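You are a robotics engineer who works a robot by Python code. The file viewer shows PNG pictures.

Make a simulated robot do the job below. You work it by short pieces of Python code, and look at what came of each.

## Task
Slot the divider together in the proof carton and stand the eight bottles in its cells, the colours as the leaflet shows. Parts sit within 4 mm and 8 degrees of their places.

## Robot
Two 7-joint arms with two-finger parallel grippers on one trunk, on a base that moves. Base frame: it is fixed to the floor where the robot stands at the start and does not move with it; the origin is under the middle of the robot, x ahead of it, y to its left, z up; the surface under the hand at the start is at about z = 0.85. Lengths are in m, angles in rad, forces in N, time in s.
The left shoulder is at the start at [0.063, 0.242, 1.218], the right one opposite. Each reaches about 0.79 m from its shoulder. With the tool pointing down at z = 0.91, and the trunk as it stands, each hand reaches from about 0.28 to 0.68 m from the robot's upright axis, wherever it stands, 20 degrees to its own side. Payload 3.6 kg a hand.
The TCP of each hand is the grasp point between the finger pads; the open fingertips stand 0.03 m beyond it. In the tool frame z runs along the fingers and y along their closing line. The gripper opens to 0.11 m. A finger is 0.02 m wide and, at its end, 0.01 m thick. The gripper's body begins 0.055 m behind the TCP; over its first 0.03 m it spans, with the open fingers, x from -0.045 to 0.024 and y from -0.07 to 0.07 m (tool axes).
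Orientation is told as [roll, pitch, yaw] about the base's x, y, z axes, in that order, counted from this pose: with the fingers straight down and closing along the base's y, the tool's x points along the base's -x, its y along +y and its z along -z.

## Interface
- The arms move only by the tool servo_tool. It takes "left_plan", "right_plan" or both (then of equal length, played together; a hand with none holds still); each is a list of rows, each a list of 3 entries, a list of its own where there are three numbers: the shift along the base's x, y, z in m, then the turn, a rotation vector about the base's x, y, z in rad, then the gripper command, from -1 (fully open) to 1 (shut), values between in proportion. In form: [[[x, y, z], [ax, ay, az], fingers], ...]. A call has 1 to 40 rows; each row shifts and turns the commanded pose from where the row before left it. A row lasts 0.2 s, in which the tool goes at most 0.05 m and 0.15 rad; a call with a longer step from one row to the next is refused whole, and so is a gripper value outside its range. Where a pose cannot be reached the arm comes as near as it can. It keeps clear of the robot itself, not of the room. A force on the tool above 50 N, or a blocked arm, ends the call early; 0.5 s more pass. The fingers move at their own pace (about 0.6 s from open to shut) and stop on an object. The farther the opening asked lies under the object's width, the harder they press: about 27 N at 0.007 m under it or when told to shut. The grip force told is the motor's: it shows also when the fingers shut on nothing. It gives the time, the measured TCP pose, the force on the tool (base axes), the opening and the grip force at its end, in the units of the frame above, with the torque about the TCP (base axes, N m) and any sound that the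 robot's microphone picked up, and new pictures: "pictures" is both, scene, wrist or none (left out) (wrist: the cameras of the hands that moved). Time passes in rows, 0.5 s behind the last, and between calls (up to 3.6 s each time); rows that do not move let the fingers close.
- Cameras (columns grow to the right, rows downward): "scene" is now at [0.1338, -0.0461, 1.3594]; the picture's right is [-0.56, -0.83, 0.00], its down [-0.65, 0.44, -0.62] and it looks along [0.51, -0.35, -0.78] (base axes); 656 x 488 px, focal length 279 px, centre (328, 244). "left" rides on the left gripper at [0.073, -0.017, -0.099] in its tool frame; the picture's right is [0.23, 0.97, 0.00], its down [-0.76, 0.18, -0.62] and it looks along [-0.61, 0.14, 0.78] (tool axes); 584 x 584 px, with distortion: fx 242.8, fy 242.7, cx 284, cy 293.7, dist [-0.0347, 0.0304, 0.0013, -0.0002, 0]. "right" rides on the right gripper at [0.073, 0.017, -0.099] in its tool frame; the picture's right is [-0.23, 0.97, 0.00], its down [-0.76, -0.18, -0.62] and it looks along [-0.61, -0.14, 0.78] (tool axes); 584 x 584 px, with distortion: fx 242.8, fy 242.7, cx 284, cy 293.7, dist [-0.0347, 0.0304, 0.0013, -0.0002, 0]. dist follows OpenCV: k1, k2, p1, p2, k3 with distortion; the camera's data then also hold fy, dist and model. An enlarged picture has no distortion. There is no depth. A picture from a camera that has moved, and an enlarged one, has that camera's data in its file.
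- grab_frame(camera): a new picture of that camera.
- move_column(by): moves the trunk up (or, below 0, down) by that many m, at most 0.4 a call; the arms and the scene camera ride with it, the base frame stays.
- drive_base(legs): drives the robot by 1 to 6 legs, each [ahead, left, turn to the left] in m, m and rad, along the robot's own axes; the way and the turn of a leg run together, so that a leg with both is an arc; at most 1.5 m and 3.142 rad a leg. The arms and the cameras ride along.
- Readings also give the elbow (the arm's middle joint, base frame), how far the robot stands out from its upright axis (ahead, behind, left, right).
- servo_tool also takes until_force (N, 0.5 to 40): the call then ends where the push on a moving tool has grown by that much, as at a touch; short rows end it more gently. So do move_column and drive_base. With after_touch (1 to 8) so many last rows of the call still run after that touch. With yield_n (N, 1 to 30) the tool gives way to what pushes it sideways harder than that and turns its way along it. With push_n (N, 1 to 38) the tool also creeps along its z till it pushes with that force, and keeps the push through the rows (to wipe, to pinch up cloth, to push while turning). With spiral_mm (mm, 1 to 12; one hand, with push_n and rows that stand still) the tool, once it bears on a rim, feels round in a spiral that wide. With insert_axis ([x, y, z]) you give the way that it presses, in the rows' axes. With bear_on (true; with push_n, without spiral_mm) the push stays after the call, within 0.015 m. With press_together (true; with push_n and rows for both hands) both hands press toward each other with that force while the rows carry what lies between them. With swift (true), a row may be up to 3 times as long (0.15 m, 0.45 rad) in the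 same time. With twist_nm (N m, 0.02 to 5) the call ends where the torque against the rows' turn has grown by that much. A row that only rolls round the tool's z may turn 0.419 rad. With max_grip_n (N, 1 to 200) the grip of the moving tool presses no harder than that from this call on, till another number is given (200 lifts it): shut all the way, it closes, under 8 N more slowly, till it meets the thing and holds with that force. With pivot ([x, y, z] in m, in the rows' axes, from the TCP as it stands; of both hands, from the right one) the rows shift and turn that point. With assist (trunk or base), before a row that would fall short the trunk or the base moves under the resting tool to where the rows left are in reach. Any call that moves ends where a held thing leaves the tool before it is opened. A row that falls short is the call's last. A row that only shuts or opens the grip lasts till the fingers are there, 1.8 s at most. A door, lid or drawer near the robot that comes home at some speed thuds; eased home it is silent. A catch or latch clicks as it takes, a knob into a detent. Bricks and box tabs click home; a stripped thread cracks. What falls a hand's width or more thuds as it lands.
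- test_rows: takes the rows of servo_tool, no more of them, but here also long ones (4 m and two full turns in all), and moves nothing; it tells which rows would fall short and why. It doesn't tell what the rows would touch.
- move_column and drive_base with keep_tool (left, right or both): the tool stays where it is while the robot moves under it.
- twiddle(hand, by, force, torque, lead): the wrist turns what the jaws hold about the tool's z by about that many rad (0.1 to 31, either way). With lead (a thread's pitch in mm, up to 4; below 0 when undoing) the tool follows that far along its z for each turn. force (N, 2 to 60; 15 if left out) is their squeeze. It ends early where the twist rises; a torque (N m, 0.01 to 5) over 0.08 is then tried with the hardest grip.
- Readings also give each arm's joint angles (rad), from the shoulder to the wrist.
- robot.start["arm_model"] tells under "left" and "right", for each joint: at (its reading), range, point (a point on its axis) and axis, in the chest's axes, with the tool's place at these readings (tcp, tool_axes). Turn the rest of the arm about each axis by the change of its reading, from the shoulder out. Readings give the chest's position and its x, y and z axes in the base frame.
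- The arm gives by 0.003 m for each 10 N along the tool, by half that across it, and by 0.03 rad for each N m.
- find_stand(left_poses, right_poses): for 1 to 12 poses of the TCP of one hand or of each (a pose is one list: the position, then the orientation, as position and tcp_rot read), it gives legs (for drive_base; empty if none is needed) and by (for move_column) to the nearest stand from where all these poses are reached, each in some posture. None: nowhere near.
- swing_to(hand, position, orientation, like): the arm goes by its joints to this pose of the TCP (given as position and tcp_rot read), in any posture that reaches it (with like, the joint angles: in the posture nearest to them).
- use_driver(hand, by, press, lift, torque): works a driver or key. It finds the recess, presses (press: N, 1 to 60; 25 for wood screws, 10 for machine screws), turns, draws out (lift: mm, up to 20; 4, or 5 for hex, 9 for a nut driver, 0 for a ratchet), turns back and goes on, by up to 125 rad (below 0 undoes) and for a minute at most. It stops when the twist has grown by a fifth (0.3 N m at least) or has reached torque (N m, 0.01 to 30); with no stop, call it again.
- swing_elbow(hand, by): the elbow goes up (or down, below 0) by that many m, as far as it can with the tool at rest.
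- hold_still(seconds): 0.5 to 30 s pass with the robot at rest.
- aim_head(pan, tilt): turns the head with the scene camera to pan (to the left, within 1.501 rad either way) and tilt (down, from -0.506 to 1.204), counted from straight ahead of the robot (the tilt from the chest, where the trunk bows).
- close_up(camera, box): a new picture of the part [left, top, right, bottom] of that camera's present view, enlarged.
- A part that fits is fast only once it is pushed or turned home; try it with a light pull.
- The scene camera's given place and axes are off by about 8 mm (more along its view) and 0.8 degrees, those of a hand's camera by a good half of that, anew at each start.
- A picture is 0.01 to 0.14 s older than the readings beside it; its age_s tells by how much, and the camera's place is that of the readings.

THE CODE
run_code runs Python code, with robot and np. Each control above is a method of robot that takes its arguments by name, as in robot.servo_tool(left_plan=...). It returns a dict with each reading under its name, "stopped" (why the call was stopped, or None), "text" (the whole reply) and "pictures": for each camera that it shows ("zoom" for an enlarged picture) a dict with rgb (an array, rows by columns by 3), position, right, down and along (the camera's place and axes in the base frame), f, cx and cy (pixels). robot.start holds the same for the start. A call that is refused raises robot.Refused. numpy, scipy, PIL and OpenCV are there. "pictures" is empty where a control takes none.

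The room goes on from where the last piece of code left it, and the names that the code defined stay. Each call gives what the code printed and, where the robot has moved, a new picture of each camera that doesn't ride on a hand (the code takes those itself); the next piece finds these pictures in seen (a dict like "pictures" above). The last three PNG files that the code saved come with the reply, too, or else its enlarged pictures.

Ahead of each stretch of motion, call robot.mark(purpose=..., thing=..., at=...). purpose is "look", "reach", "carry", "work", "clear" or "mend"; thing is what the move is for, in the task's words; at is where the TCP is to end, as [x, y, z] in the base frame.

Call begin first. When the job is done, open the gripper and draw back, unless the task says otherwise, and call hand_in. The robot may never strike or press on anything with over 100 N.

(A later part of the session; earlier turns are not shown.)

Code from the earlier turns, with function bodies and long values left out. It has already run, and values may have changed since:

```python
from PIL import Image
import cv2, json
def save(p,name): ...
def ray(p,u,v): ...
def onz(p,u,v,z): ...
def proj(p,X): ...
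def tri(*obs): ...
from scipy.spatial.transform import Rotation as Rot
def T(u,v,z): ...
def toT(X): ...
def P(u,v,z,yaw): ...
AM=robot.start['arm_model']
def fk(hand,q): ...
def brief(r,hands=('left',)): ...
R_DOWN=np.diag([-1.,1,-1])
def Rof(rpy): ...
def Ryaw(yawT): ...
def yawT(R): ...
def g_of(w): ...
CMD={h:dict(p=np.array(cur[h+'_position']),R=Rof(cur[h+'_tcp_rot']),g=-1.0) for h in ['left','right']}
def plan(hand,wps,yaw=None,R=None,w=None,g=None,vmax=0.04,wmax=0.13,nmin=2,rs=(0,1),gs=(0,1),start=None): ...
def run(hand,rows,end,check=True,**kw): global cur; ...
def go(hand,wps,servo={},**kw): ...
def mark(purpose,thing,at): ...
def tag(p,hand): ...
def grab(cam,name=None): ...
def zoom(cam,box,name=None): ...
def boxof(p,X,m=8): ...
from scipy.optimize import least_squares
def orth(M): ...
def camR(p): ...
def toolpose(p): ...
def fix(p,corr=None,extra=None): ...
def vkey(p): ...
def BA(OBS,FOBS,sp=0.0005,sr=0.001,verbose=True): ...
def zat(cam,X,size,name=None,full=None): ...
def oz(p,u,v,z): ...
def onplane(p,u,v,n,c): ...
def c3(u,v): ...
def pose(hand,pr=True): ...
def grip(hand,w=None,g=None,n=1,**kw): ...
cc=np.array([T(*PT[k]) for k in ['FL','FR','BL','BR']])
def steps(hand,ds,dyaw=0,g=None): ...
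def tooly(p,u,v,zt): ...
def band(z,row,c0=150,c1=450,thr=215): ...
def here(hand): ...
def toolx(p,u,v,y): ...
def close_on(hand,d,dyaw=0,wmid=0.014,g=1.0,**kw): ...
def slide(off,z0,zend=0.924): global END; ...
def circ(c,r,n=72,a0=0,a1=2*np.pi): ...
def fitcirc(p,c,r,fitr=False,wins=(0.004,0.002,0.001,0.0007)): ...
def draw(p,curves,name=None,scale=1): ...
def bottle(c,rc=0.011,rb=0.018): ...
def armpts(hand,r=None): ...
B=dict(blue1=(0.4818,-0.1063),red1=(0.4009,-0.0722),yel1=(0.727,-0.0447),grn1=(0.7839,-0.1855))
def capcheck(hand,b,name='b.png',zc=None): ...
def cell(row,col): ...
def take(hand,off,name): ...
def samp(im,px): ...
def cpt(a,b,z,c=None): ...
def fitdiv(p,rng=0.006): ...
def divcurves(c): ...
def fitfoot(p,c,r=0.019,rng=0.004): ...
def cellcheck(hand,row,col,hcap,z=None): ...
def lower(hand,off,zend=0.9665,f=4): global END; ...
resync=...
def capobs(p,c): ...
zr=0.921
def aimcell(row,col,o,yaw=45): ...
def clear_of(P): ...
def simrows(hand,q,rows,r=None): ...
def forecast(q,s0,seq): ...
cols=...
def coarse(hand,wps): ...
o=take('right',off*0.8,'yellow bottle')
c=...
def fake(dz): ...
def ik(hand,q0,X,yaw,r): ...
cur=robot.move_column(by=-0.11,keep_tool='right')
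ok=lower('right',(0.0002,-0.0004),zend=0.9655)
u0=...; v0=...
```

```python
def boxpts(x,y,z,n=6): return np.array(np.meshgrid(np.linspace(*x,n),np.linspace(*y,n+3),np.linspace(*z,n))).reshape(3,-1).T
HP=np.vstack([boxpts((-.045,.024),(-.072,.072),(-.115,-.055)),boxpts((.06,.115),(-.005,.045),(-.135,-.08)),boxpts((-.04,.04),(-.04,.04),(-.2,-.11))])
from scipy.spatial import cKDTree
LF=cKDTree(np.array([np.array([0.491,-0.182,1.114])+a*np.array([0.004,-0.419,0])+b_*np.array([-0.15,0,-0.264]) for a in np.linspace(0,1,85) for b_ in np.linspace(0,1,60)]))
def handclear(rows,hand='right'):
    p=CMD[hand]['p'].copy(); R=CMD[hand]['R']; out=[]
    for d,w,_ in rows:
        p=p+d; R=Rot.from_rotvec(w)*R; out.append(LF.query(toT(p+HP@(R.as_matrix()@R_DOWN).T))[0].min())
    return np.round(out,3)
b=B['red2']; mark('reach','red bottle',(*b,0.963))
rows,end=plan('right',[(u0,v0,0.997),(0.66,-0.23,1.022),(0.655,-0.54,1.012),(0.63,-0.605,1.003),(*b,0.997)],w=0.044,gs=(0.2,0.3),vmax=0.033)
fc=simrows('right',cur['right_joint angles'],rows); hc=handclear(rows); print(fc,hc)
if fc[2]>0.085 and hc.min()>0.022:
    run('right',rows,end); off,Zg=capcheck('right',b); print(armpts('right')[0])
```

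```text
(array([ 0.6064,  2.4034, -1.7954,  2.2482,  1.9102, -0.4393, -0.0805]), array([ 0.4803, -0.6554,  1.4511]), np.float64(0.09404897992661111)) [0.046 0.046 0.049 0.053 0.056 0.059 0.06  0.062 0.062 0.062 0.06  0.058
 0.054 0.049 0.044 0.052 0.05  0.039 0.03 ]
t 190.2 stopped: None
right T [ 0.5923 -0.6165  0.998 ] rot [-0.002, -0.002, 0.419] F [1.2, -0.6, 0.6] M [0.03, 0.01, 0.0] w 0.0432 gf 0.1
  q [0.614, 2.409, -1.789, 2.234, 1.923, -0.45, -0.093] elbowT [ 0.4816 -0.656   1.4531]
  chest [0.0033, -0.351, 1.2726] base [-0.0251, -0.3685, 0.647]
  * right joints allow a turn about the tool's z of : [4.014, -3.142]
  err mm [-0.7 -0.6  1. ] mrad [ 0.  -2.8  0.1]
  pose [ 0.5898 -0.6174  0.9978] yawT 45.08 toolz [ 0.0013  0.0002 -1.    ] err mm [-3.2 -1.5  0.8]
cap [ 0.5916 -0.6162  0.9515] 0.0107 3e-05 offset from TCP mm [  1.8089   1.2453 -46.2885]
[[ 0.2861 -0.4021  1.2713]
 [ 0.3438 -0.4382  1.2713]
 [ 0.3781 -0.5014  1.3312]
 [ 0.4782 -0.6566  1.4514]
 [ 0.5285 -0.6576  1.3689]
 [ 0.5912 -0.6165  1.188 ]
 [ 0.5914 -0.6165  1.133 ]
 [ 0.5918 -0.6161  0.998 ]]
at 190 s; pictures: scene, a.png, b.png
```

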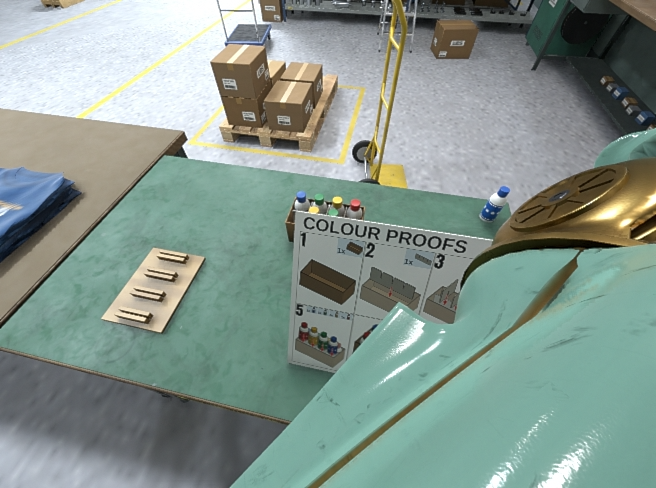

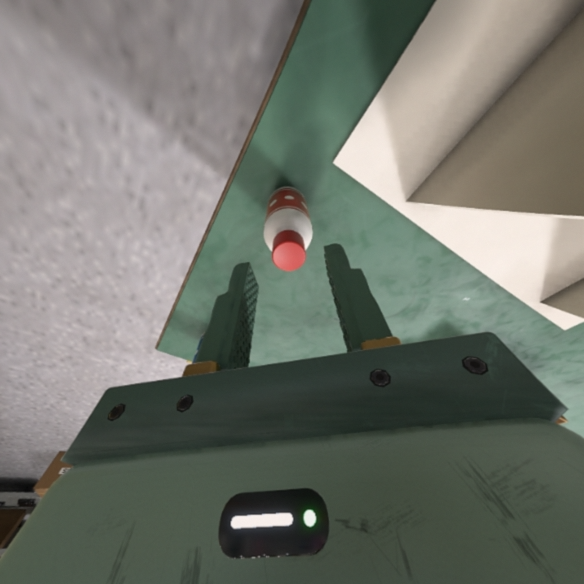

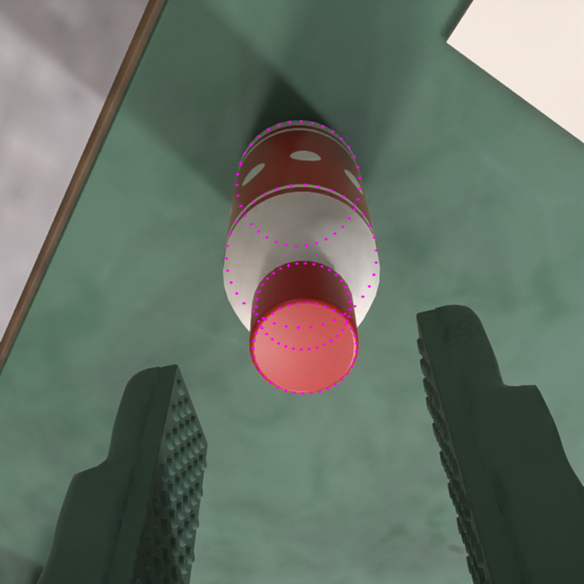

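```python
o=take('right',off*0.6,'red bottle')
if o is not None:
    c=aimcell('near',0,o); u0,v0,_=here('right')
    mark('carry','red bottle',(*c,0.966))
    rows,end=plan('right',[(u0+0.004,v0,0.982),(0.65,-0.59,1.012),(0.672,-0.46,1.06),(0.66,-0.28,1.092),(c[0]+0.001,c[1]-0.016,1.088),(*c,1.066),(*c,1.044)],vmax=0.033)
    fc=simrows('right',cur['right_joint angles'],rows); hc=handclear(rows); print(fc,hc.min(),len(rows))
    tt=robot.test_rows(right_plan=rows+[[[0,0,-0.006],[0,0,0],1]]*14)['text']; print(tt)
    if fc[2]>0.085 and hc.min()>0.022 and 'every row' in tt:
        run('right',rows,end)
        off=cellcheck('right','near',0,-o[2])
```

```text
t 191.5 stopped: None
right T [ 0.5932 -0.6158  0.9651] rot [0.0, -0.002, 0.417] F [0.4, 1.1, 0.2] M [0.04, 0.02, 0.03] w 0.0351 gf 0.0
  q [0.562, 2.283, -1.826, 2.189, 1.752, -0.326, 0.031] elbowT [ 0.512  -0.651   1.4295]
  chest [0.0033, -0.351, 1.2726] base [-0.0251, -0.3685, 0.647]
  * right joints allow a turn about the tool's z of : [4.014, -3.142]
  err mm [-0.6 -0.4  2.1] mrad [ 1.4 -1.4 -1.9]
  pose [ 0.5919 -0.6171  0.9642] yawT 44.9 toolz [ 0.0004 -0.0005 -1.    ] err mm [-1.8 -1.7  1.2]
cap [ 0.5926 -0.6166  0.9515] 0.0108 6e-05 offset from TCP mm [  0.6782   0.5203 -12.7058]
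t 192.0 stopped: None
right T [ 0.5933 -0.6156  0.9646] rot [0.0, -0.002, 0.417] F [-0.2, -0.4, 0.3] M [-0.02, 0.0, -0.02] w 0.0215 gf 27.1
  q [0.56, 2.281, -1.824, 2.189, 1.751, -0.325, 0.037] elbowT [ 0.5126 -0.6475  1.4298]
  chest [0.0033, -0.351, 1.2726] base [-0.0251, -0.3685, 0.647]
  * left_mean force : [0.05, -0.05, -0.09]
  * right_mean force : [0.03, 0.06, -0.34]
  * right joints allow a turn about the tool's z of : [4.014, -3.142]
  err mm [-0.5 -0.2  1.6] mrad [ 1.4 -1.4 -1.9]
(array([-0.775 ,  2.6158,  0.2428,  1.7184,  2.5633, -0.8676,  0.861 ]), array([ 0.5908, -0.3275,  1.4292]), np.float64(0.10010585272586849)) 0.037 21
every row is in reach
t 196.7 stopped: None
right T [ 0.6459 -0.1213  1.0439] rot [0.0, -0.002, 0.417] F [-0.4, 1.1, -0.3] M [0.04, 0.05, 0.01] w 0.0215 gf 27.2
  q [-0.89, 2.384, 0.545, 1.707, 2.302, -1.148, 1.136] elbowT [ 0.6272 -0.3703  1.3862]
  chest [0.0044, -0.351, 1.2731] base [-0.0251, -0.3685, 0.647]
  * right joints allow a turn about the tool's z of : [2.094, -4.189]
  err mm [-1.1  0.6 -0.1] mrad [ 1.4 -1.4 -1.9]
  pose [ 0.6454 -0.121   1.0422] yawT 44.98 toolz [ 0.001   0.0011 -1.    ] err mm [-1.6  1.  -1.8]
divider shift mm [ 0.8 -0.3] foot-TCP mm [ 0.1729 -0.081 ] 4e-05 move mm [ 2.8435 -0.5881]
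at 197 s; pictures: scene, a.png, c.png, b.png
```

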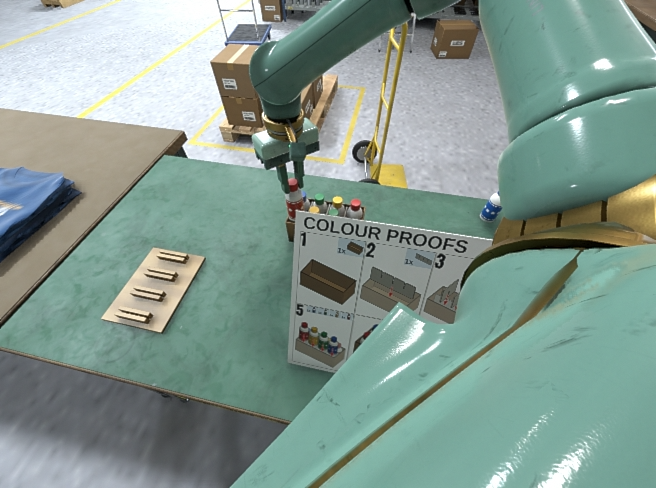

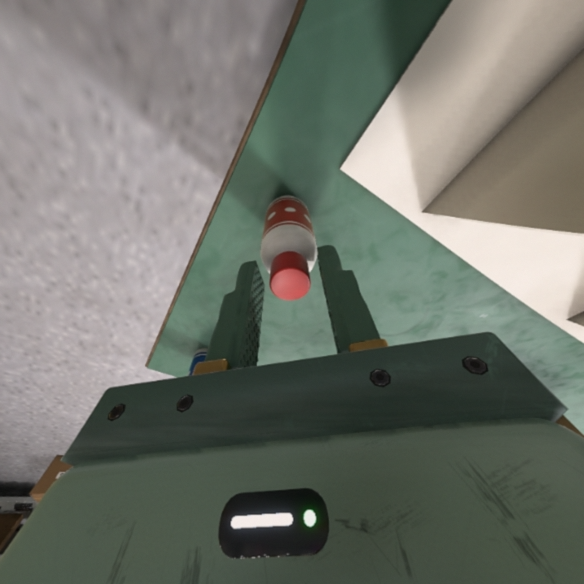

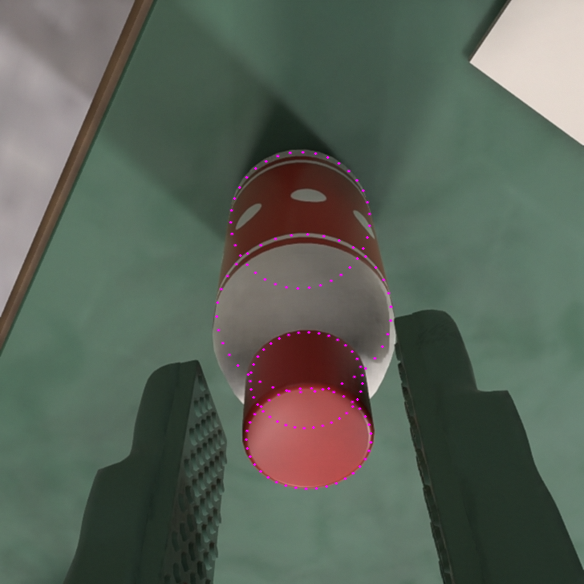

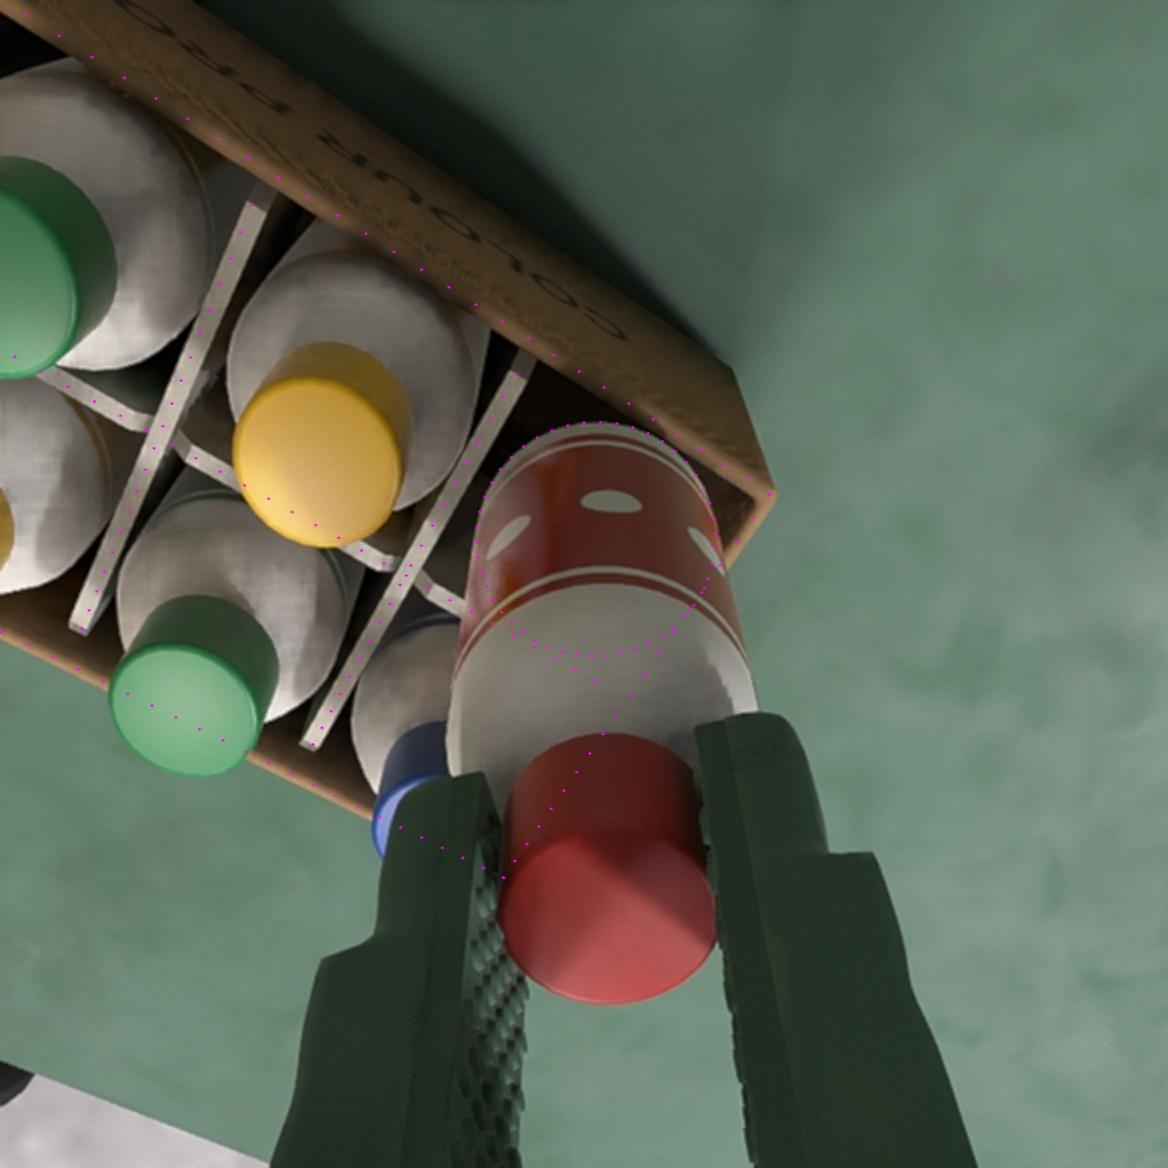

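```python
ok=lower('right',(0.0023,-0.0005),zend=0.9675)
if ok:
    u0,v0,_=here('right'); mark('clear','red bottle',(u0,v0,1.0))
    grip('right',w=0.035)
    b=B['blue2']; mark('reach','blue bottle',(*b,0.963))
    rows,end=plan('right',[(u0,v0,0.999),(0.668,-0.19,1.027),(0.80,-0.56,1.022),(*b,0.999)],w=0.044,gs=(0.2,0.3),vmax=0.035)
    fc=simrows('right',cur['right_joint angles'],rows); print(fc,handclear(rows).min())
    if fc[2]>0.095:
        run('right',rows,end); off,Zg=capcheck('right',b)
```

```text
t 202.1 stopped: stopped in row 25 (right hand): the force on the tool changed by as much as was asked; the commanded pose now lies on the row's line, as far along as the tool got
right T [ 0.6492 -0.1229  0.968 ] rot [0.0, 0.0, 0.417] F [0.0, -1.1, 1.8] M [-0.03, 0.04, -0.02] w 0.0215 gf 27.0
  q [-1.084, 2.419, 0.538, 1.635, 2.178, -0.97, 1.101] elbowT [ 0.6353 -0.3438  1.3445]
  chest [0.0043, -0.3512, 1.2731] base [-0.0251, -0.3685, 0.647]
  * right joints allow a turn about the tool's z of : [1.92, -4.189]
  * stopped in row 25 (right hand) : the force on the tool changed by as much as was asked; the commanded pose now lies on the row's line, as far along as the tool got
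  err mm [-0.1 -0.5  7.9] mrad [ 0.   0.  -1.9]
  pose [ 0.6476 -0.1218  0.9686] yawT 44.92 toolz [ 0.0013  0.0018 -1.    ] err mm [-1.6  1.1  0.6]
z 0.9683249219971484 seated True
t 202.4 stopped: None
right T [ 0.6506 -0.121   0.9672] rot [0.0, 0.001, 0.415] F [-0.2, 0.3, 0.0] M [0.01, 0.0, 0.03] w 0.0358 gf 0.0
  q [-1.086, 2.421, 0.539, 1.634, 2.178, -0.972, 1.1] elbowT [ 0.6331 -0.3397  1.3458]
  chest [0.0047, -0.351, 1.273] base [-0.0251, -0.3685, 0.647]
  * left_mean force : [0.1, 0.09, -0.19]
  * right_mean force : [-0.06, -0.18, 0.65]
  * right joints allow a turn about the tool's z of : [1.92, -4.189]
  err mm [ 1.3  1.4 -1.1] mrad [-0.7  0.7 -3.9]
(array([ 0.6132,  1.955 , -1.4064,  1.3625,  2.4947, -1.0515, -0.2854]), array([ 0.5773, -0.6323,  1.3519]), np.float64(0.16974303341226582)) 0.046
t 206.5 stopped: None
right T [ 0.8157 -0.6024  0.9967] rot [-0.002, -0.002, 0.416] F [-1.1, 0.1, 0.3] M [0.0, -0.03, 0.01] w 0.0443 gf 0.0
  q [0.618, 1.95, -1.395, 1.347, 2.484, -1.068, -0.271] elbowT [ 0.5783 -0.6312  1.3509]
  chest [0.0024, -0.3511, 1.2722] base [-0.0251, -0.3685, 0.647]
  * right joints allow a turn about the tool's z of : [3.491, -2.967]
  err mm [-1.8  0.4 -2.3] mrad [-0.  -2.8 -2.9]
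  pose [ 0.815  -0.6007  0.9965] yawT 44.86 toolz [ 0.0012  0.0006 -1.    ] err mm [-2.4  2.1 -2.5]
cap [ 0.8172 -0.6026  0.9515] 0.0106 4e-05 offset from TCP mm [  2.1468  -1.8828 -44.9974]
at 207 s; pictures: scene, c.png, a.png, b.png
```

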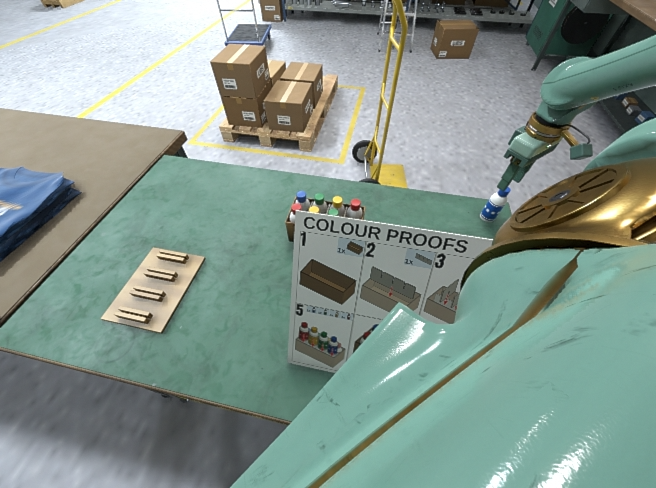

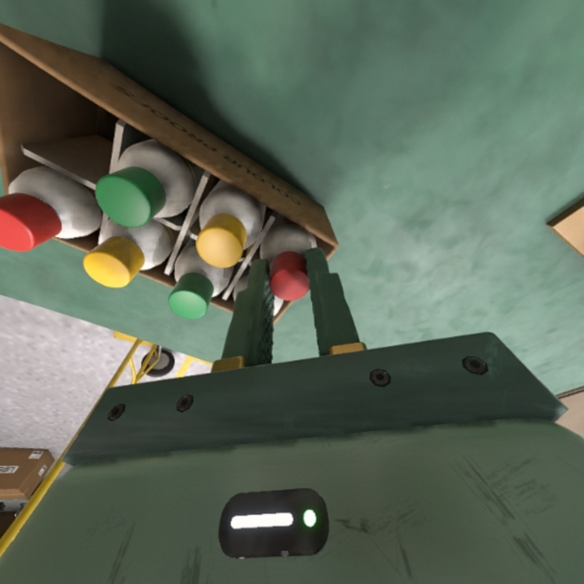

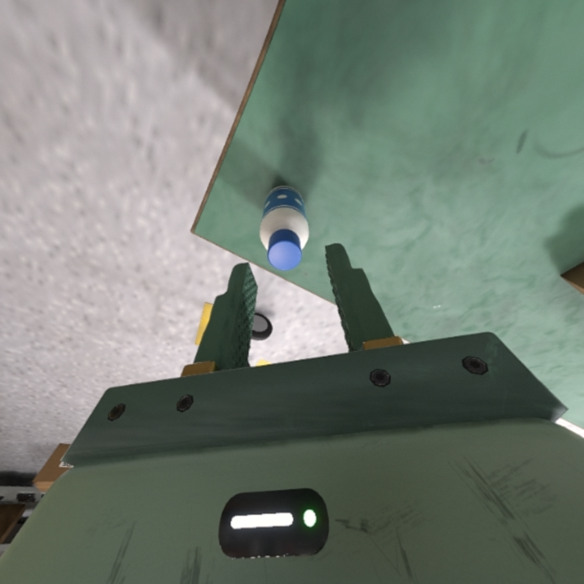

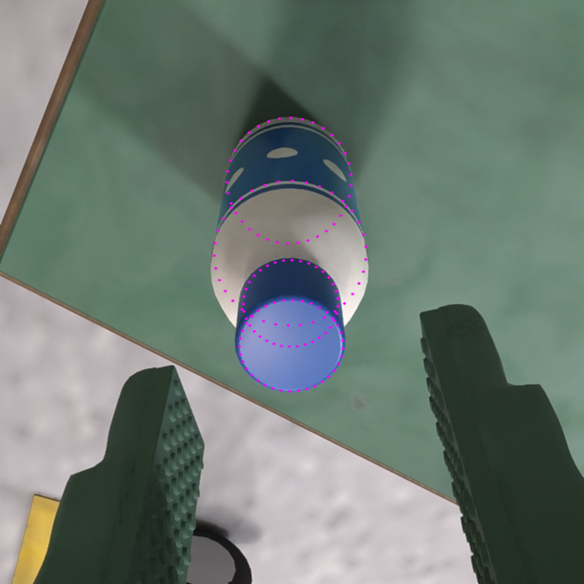

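```python
o=take('right',off*0.8,'blue bottle')
if o is not None:
    c=aimcell('near',3,o); c=(c[0]+0.0008,c[1]); u0,v0,_=here('right')
    mark('carry','blue bottle',(*c,0.966))
    rows,end=plan('right',[(u0-0.002,v0+0.003,0.987),(0.74,-0.47,1.05),(0.66,-0.32,1.078),(c[0],c[1]-0.018,1.072),(*c,1.045)],vmax=0.033)
    fc=simrows('right',cur['right_joint angles'],rows); hc=handclear(rows); print(fc,hc.min(),len(rows))
    tt=robot.test_rows(right_plan=rows+[[[0,0,-0.006],[0,0,0],1]]*14)['text']; print(tt)
    if fc[2]>0.095 and hc.min()>0.022 and 'every row' in tt:
        run('right',rows,end)
        off=cellcheck('right','near',3,-o[2])
        forecast(cur['right_joint angles'],CMD['right'],[('down',[(*c,0.964)])])
```

```text
t 207.6 stopped: None
right T [ 0.8168 -0.6042  0.9618] rot [-0.002, -0.002, 0.416] F [0.3, -0.3, 0.2] M [-0.01, 0.04, 0.02] w 0.0356 gf 0.2
  q [0.625, 1.874, -1.459, 1.297, 2.477, -0.993, -0.314] elbowT [ 0.5896 -0.6281  1.3305]
  chest [0.0025, -0.3511, 1.2722] base [-0.0251, -0.3685, 0.647]
  * right joints allow a turn about the tool's z of : [3.491, -2.793]
  err mm [-1.9 -0.3 -1.2] mrad [-0.  -2.8 -2.9]
  pose [ 0.8163 -0.605   0.9608] yawT 44.96 toolz [ 0.0014  0.0002 -1.    ] err mm [-2.4 -1.1 -2.2]
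cap [ 0.8179 -0.6054  0.9515] 0.0107 6e-05 offset from TCP mm [ 1.5916 -0.4419 -9.2978]
t 208.2 stopped: None
right T [ 0.8162 -0.6054  0.9625] rot [-0.002, -0.002, 0.416] F [0.8, -0.8, 0.9] M [0.0, 0.0, -0.02] w 0.0217 gf 27.5
  q [0.623, 1.876, -1.461, 1.3, 2.475, -0.991, -0.314] elbowT [ 0.5872 -0.6278  1.3311]
  chest [0.0024, -0.3511, 1.2722] base [-0.0251, -0.3685, 0.647]
  * left_mean force : [-0.28, -0.08, -0.27]
  * right_mean force : [-0.32, -0.02, 0.4]
  * right joints allow a turn about the tool's z of : [3.491, -2.793]
  err mm [-2.5 -1.5 -0.5] mrad [-0.  -2.8 -2.9]
(array([-0.418 ,  2.2239, -0.0038,  2.0908,  2.1375, -0.9577,  1.044 ]), array([ 0.6148, -0.4716,  1.4232]), np.float64(0.16234288605450883)) 0.045 16
every row is in reach
t 211.9 stopped: None
right T [ 0.6504 -0.2529  1.0445] rot [-0.002, -0.002, 0.416] F [0.3, 0.4, -0.4] M [0.01, 0.02, 0.02] w 0.0218 gf 27.2
  q [-0.419, 2.208, 0.01, 2.066, 2.147, -0.984, 1.038] elbowT [ 0.6166 -0.4765  1.4198]
  chest [0.0024, -0.3508, 1.2722] base [-0.0251, -0.3685, 0.647]
  * right joints allow a turn about the tool's z of : [2.269, -4.363]
  err mm [ 1.8  1.  -0.5] mrad [-0.  -2.8 -2.9]
  pose [ 0.6491 -0.2525  1.0451] yawT 44.84 toolz [ 0.0026  0.0009 -1.    ] err mm [0.5 1.4 0.1]
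divider shift mm [2.8 1.6] foot-TCP mm [1.2967 0.8745] 5e-05 move mm [ 0.7581 -0.1009]
down [-0.74  2.2   0.1   2.    1.91 -0.78  1.1 ] [ 0.6377 -0.4384  1.3771] 0.155
at 212 s; pictures: scene, a.png, c.png, b.png
```

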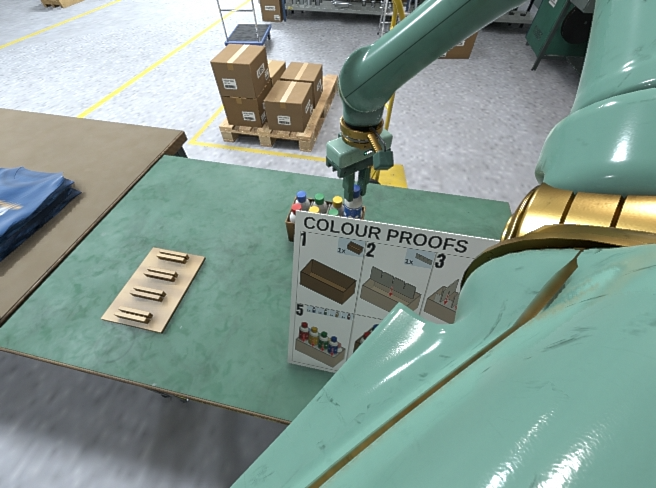

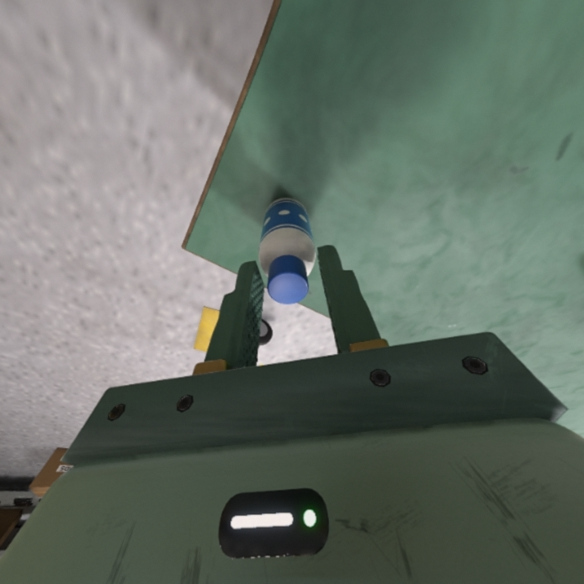

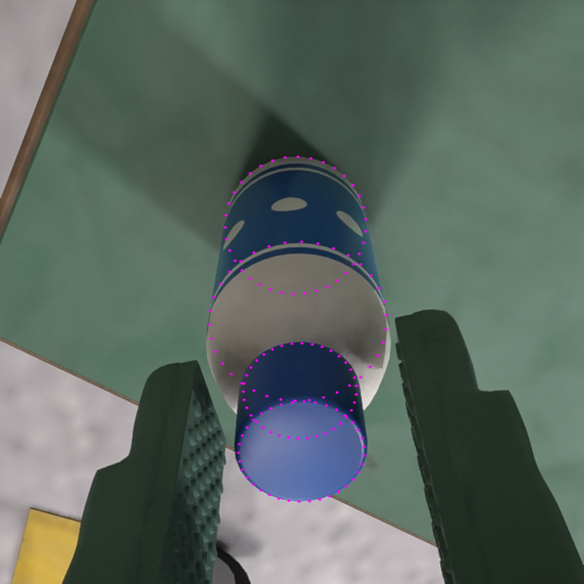

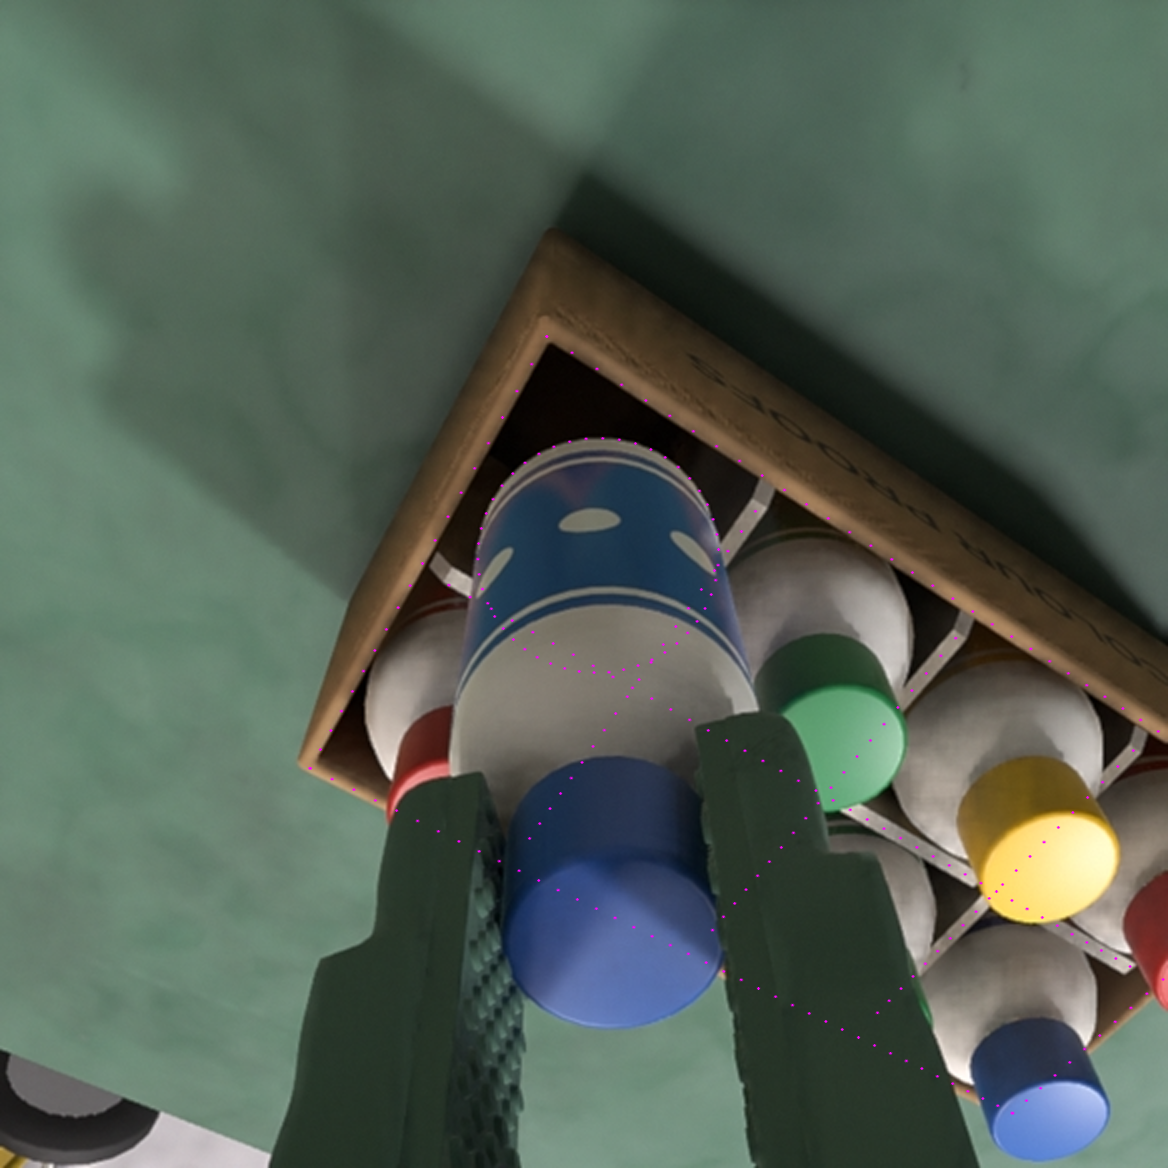

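```python
ok=lower('right',(0.0003,-0.0004),zend=0.9655)
if ok:
    u0,v0,_=here('right'); mark('clear','blue bottle',(0.70,-0.20,1.13))
    grip('right',w=0.035)
    rows,end=plan('right',[(u0,v0,1.0),(0.70,-0.20,1.13)],w=0.11,gs=(0.35,0.9),vmax=0.03)
    print(simrows('right',cur['right_joint angles'],rows),handclear(rows).min())
    run('right',rows,end)
    _,_,RF=pose('right'); save(RF,'a.png'); ZF=zoom('right',boxof(fix(RF),cc,18),'b.png')
```

```text
t 217.2 stopped: stopped in row 24 (right hand): the force on the tool changed by as much as was asked; the commanded pose now lies on the row's line, as far along as the tool got
right T [ 0.6484 -0.2551  0.966 ] rot [-0.001, -0.002, 0.416] F [0.0, 0.6, 0.4] M [0.08, 0.0, -0.03] w 0.0218 gf 27.3
  q [-0.724, 2.203, 0.086, 2.005, 1.913, -0.784, 1.1] elbowT [ 0.6392 -0.4426  1.3801]
  chest [0.0024, -0.3509, 1.2722] base [-0.0251, -0.3685, 0.647]
  * right joints allow a turn about the tool's z of : [2.269, -4.189]
  * stopped in row 24 (right hand) : the force on the tool changed by as much as was asked; the commanded pose now lies on the row's line, as far along as the tool got
  err mm [-0.5 -0.8  7.9] mrad [ 0.7 -2.1 -2.9]
  pose [ 0.6483 -0.2539  0.9654] yawT 44.94 toolz [ 0.0012  0.0007 -1.    ] err mm [-0.   1.2 -0.6]
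z 0.9657025267404205 seated True
t 217.8 stopped: None
right T [ 0.6486 -0.2549  0.9656] rot [-0.001, -0.002, 0.416] F [0.3, -1.1, 0.2] M [-0.03, 0.01, 0.02] w 0.0346 gf 0.0
  q [-0.726, 2.203, 0.087, 2.004, 1.913, -0.782, 1.1] elbowT [ 0.6382 -0.4423  1.3774]
  chest [0.0025, -0.351, 1.2722] base [-0.0251, -0.3685, 0.647]
  * left_mean force : [-0.33, 0.26, 0.12]
  * right_mean force : [-0.11, 0.11, 0.58]
  * right joints allow a turn about the tool's z of : [2.269, -4.189]
  err mm [-0.3 -0.6 -0.1] mrad [ 0.7 -2.1 -2.9]
(array([-0.4397,  2.3077,  0.1859,  1.7533,  2.5361, -1.2674,  0.8728]), array([ 0.6054, -0.448 ,  1.4419]), np.float64(0.1552264732096554)) 0.044
t 220.1 stopped: None
right T [ 0.6982 -0.2007  1.1289] rot [0.004, 0.001, 0.417] F [0.8, 0.3, -0.1] M [0.01, 0.03, -0.02] w 0.1096 gf 0.1
  q [-0.456, 2.271, 0.232, 1.754, 2.506, -1.309, 0.916] elbowT [ 0.6141 -0.4525  1.4318]
  chest [0.0031, -0.3505, 1.2702] base [-0.0251, -0.3685, 0.647]
  * right joints allow a turn about the tool's z of : [2.443, -4.363]
  err mm [-1.8 -0.7 -1.1] mrad [ 2.1  3.5 -1.9]
  pose [ 0.6974 -0.2001  1.1286] yawT 44.84 toolz [-0.0032  0.0012 -1.    ] err mm [-2.6 -0.1 -1.4]
at 220 s; pictures: scene, c.png, a.png, b.png
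```

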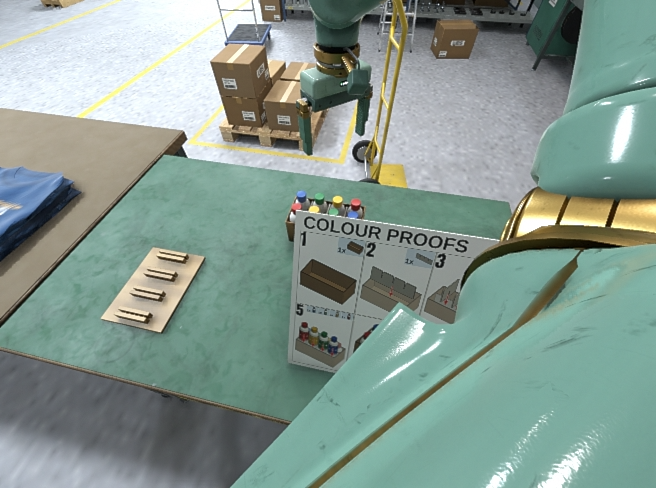

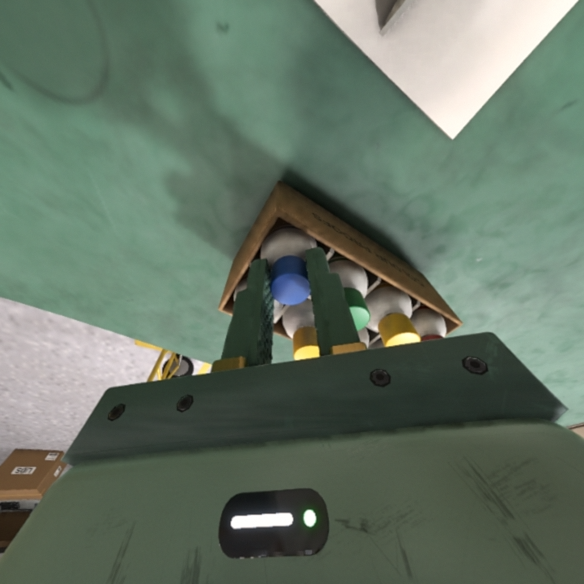

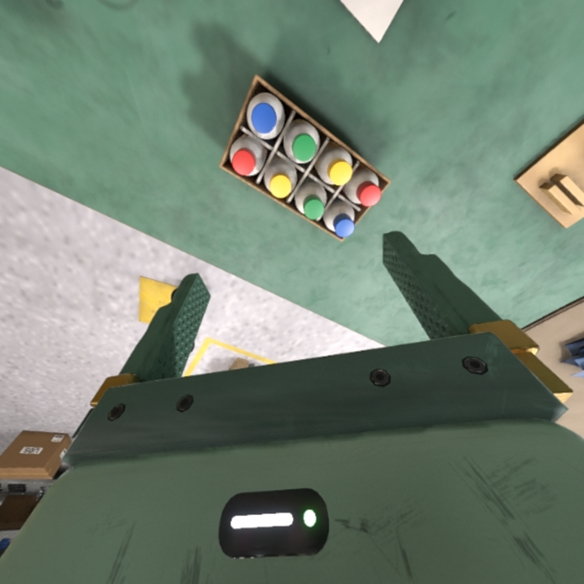

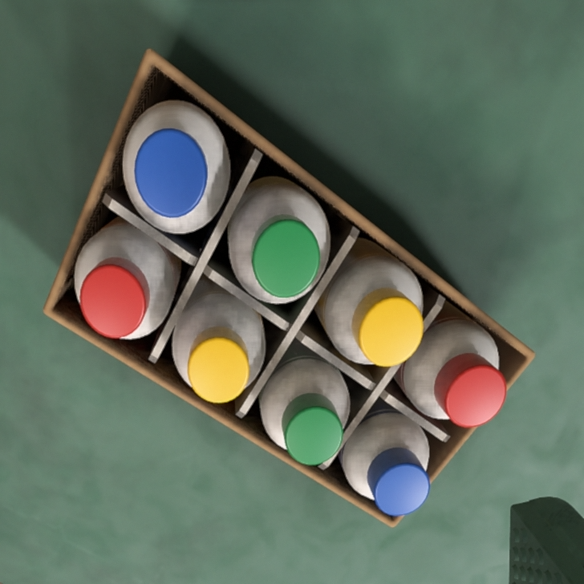

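```python
K={n:oz(ZF,u,v,zr) for n,(u,v) in dict(FR=(151,54),FL=(531,356),BL=(394,523),BR=(48,312)).items()}
ctr=np.mean(list(K.values()),0)[:2]; dv=(K['FL']+K['BL']-K['FR']-K['BR'])[:2]; CY=np.arctan2(-dv[0],dv[1]); CC=ctr
print('carton',ctr,np.degrees(CY),np.linalg.norm(dv)/2)
print('divider offset mm',(fitdiv(ZF)-CC)*1000)
for row in ('far','near'):
    for col in range(4):
        c,r_,e_=fitcirc(ZF,(*cell(row,col),0.955),0.0111,True); px=proj(fix(ZF),T(*c))[0].astype(int)
        print(row,col,'off mm',np.round((c[:2]-cell(row,col))*1000,1),'r',round(r_,4),'rgb',ZF['rgb'][px[1],px[0]])
aa,bb=np.meshgrid(np.linspace(.06,-.06,360),np.linspace(.11,-.11,660),indexing='ij')
px=proj(fix(ZF),cpt(aa.ravel(),bb.ravel(),0.955)).reshape(360,660,2).astype(np.float32)
Image.fromarray(cv2.remap(ZF['rgb'],px[...,0],px[...,1],cv2.INTER_CUBIC)).save('a.png')
SF=grab('scene'); print('leaflet corner px',proj(fix(SF),T(0.4911,-0.1823,1.114)),'base',oz(RF,380,42,.852),'rack',proj(fix(SF),T(0.341,0.223,0.8565)))
zoom('scene',[270,175,385,245],'b.png');
```

```text
carton [ 0.6708 -0.1874] 0.19505595998524788 0.17621787878262585
divider offset mm [ 0.1 -0.4]
far 0 off mm [-0.3 -1.1] r 0.0109 rgb [110 140 208]
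far 1 off mm [ 0.1 -0.4] r 0.0113 rgb [ 89 163 112]
far 2 off mm [-1.  -1.5] r 0.0113 rgb [246 203  80]
far 3 off mm [-1.2 -0.7] r 0.0113 rgb [216  86  82]
near 0 off mm [ 0.3 -1.3] r 0.0109 rgb [223 110 109]
near 1 off mm [-0.4  0.9] r 0.0113 rgb [247 204  79]
near 2 off mm [0.9 0.7] r 0.0117 rgb [ 73 153  97]
near 3 off mm [ 0.1 -0.5] r 0.0115 rgb [ 60  98 174]
leaflet corner px [[296.5495 211.0007]] base [ 0.5329 -0.1815  0.852 ] rack [[100.7718 318.5534]]
at 220 s; pictures: a.png, b.png
```

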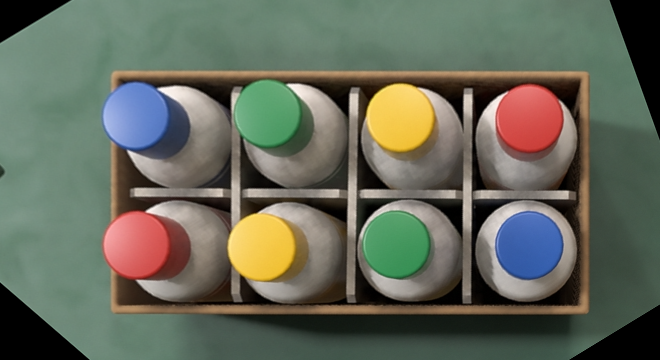

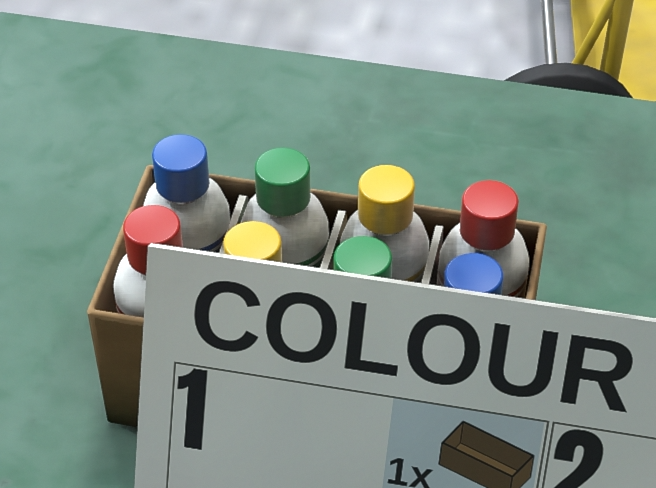

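Request:
hand_in()

```text
Handed in.
```

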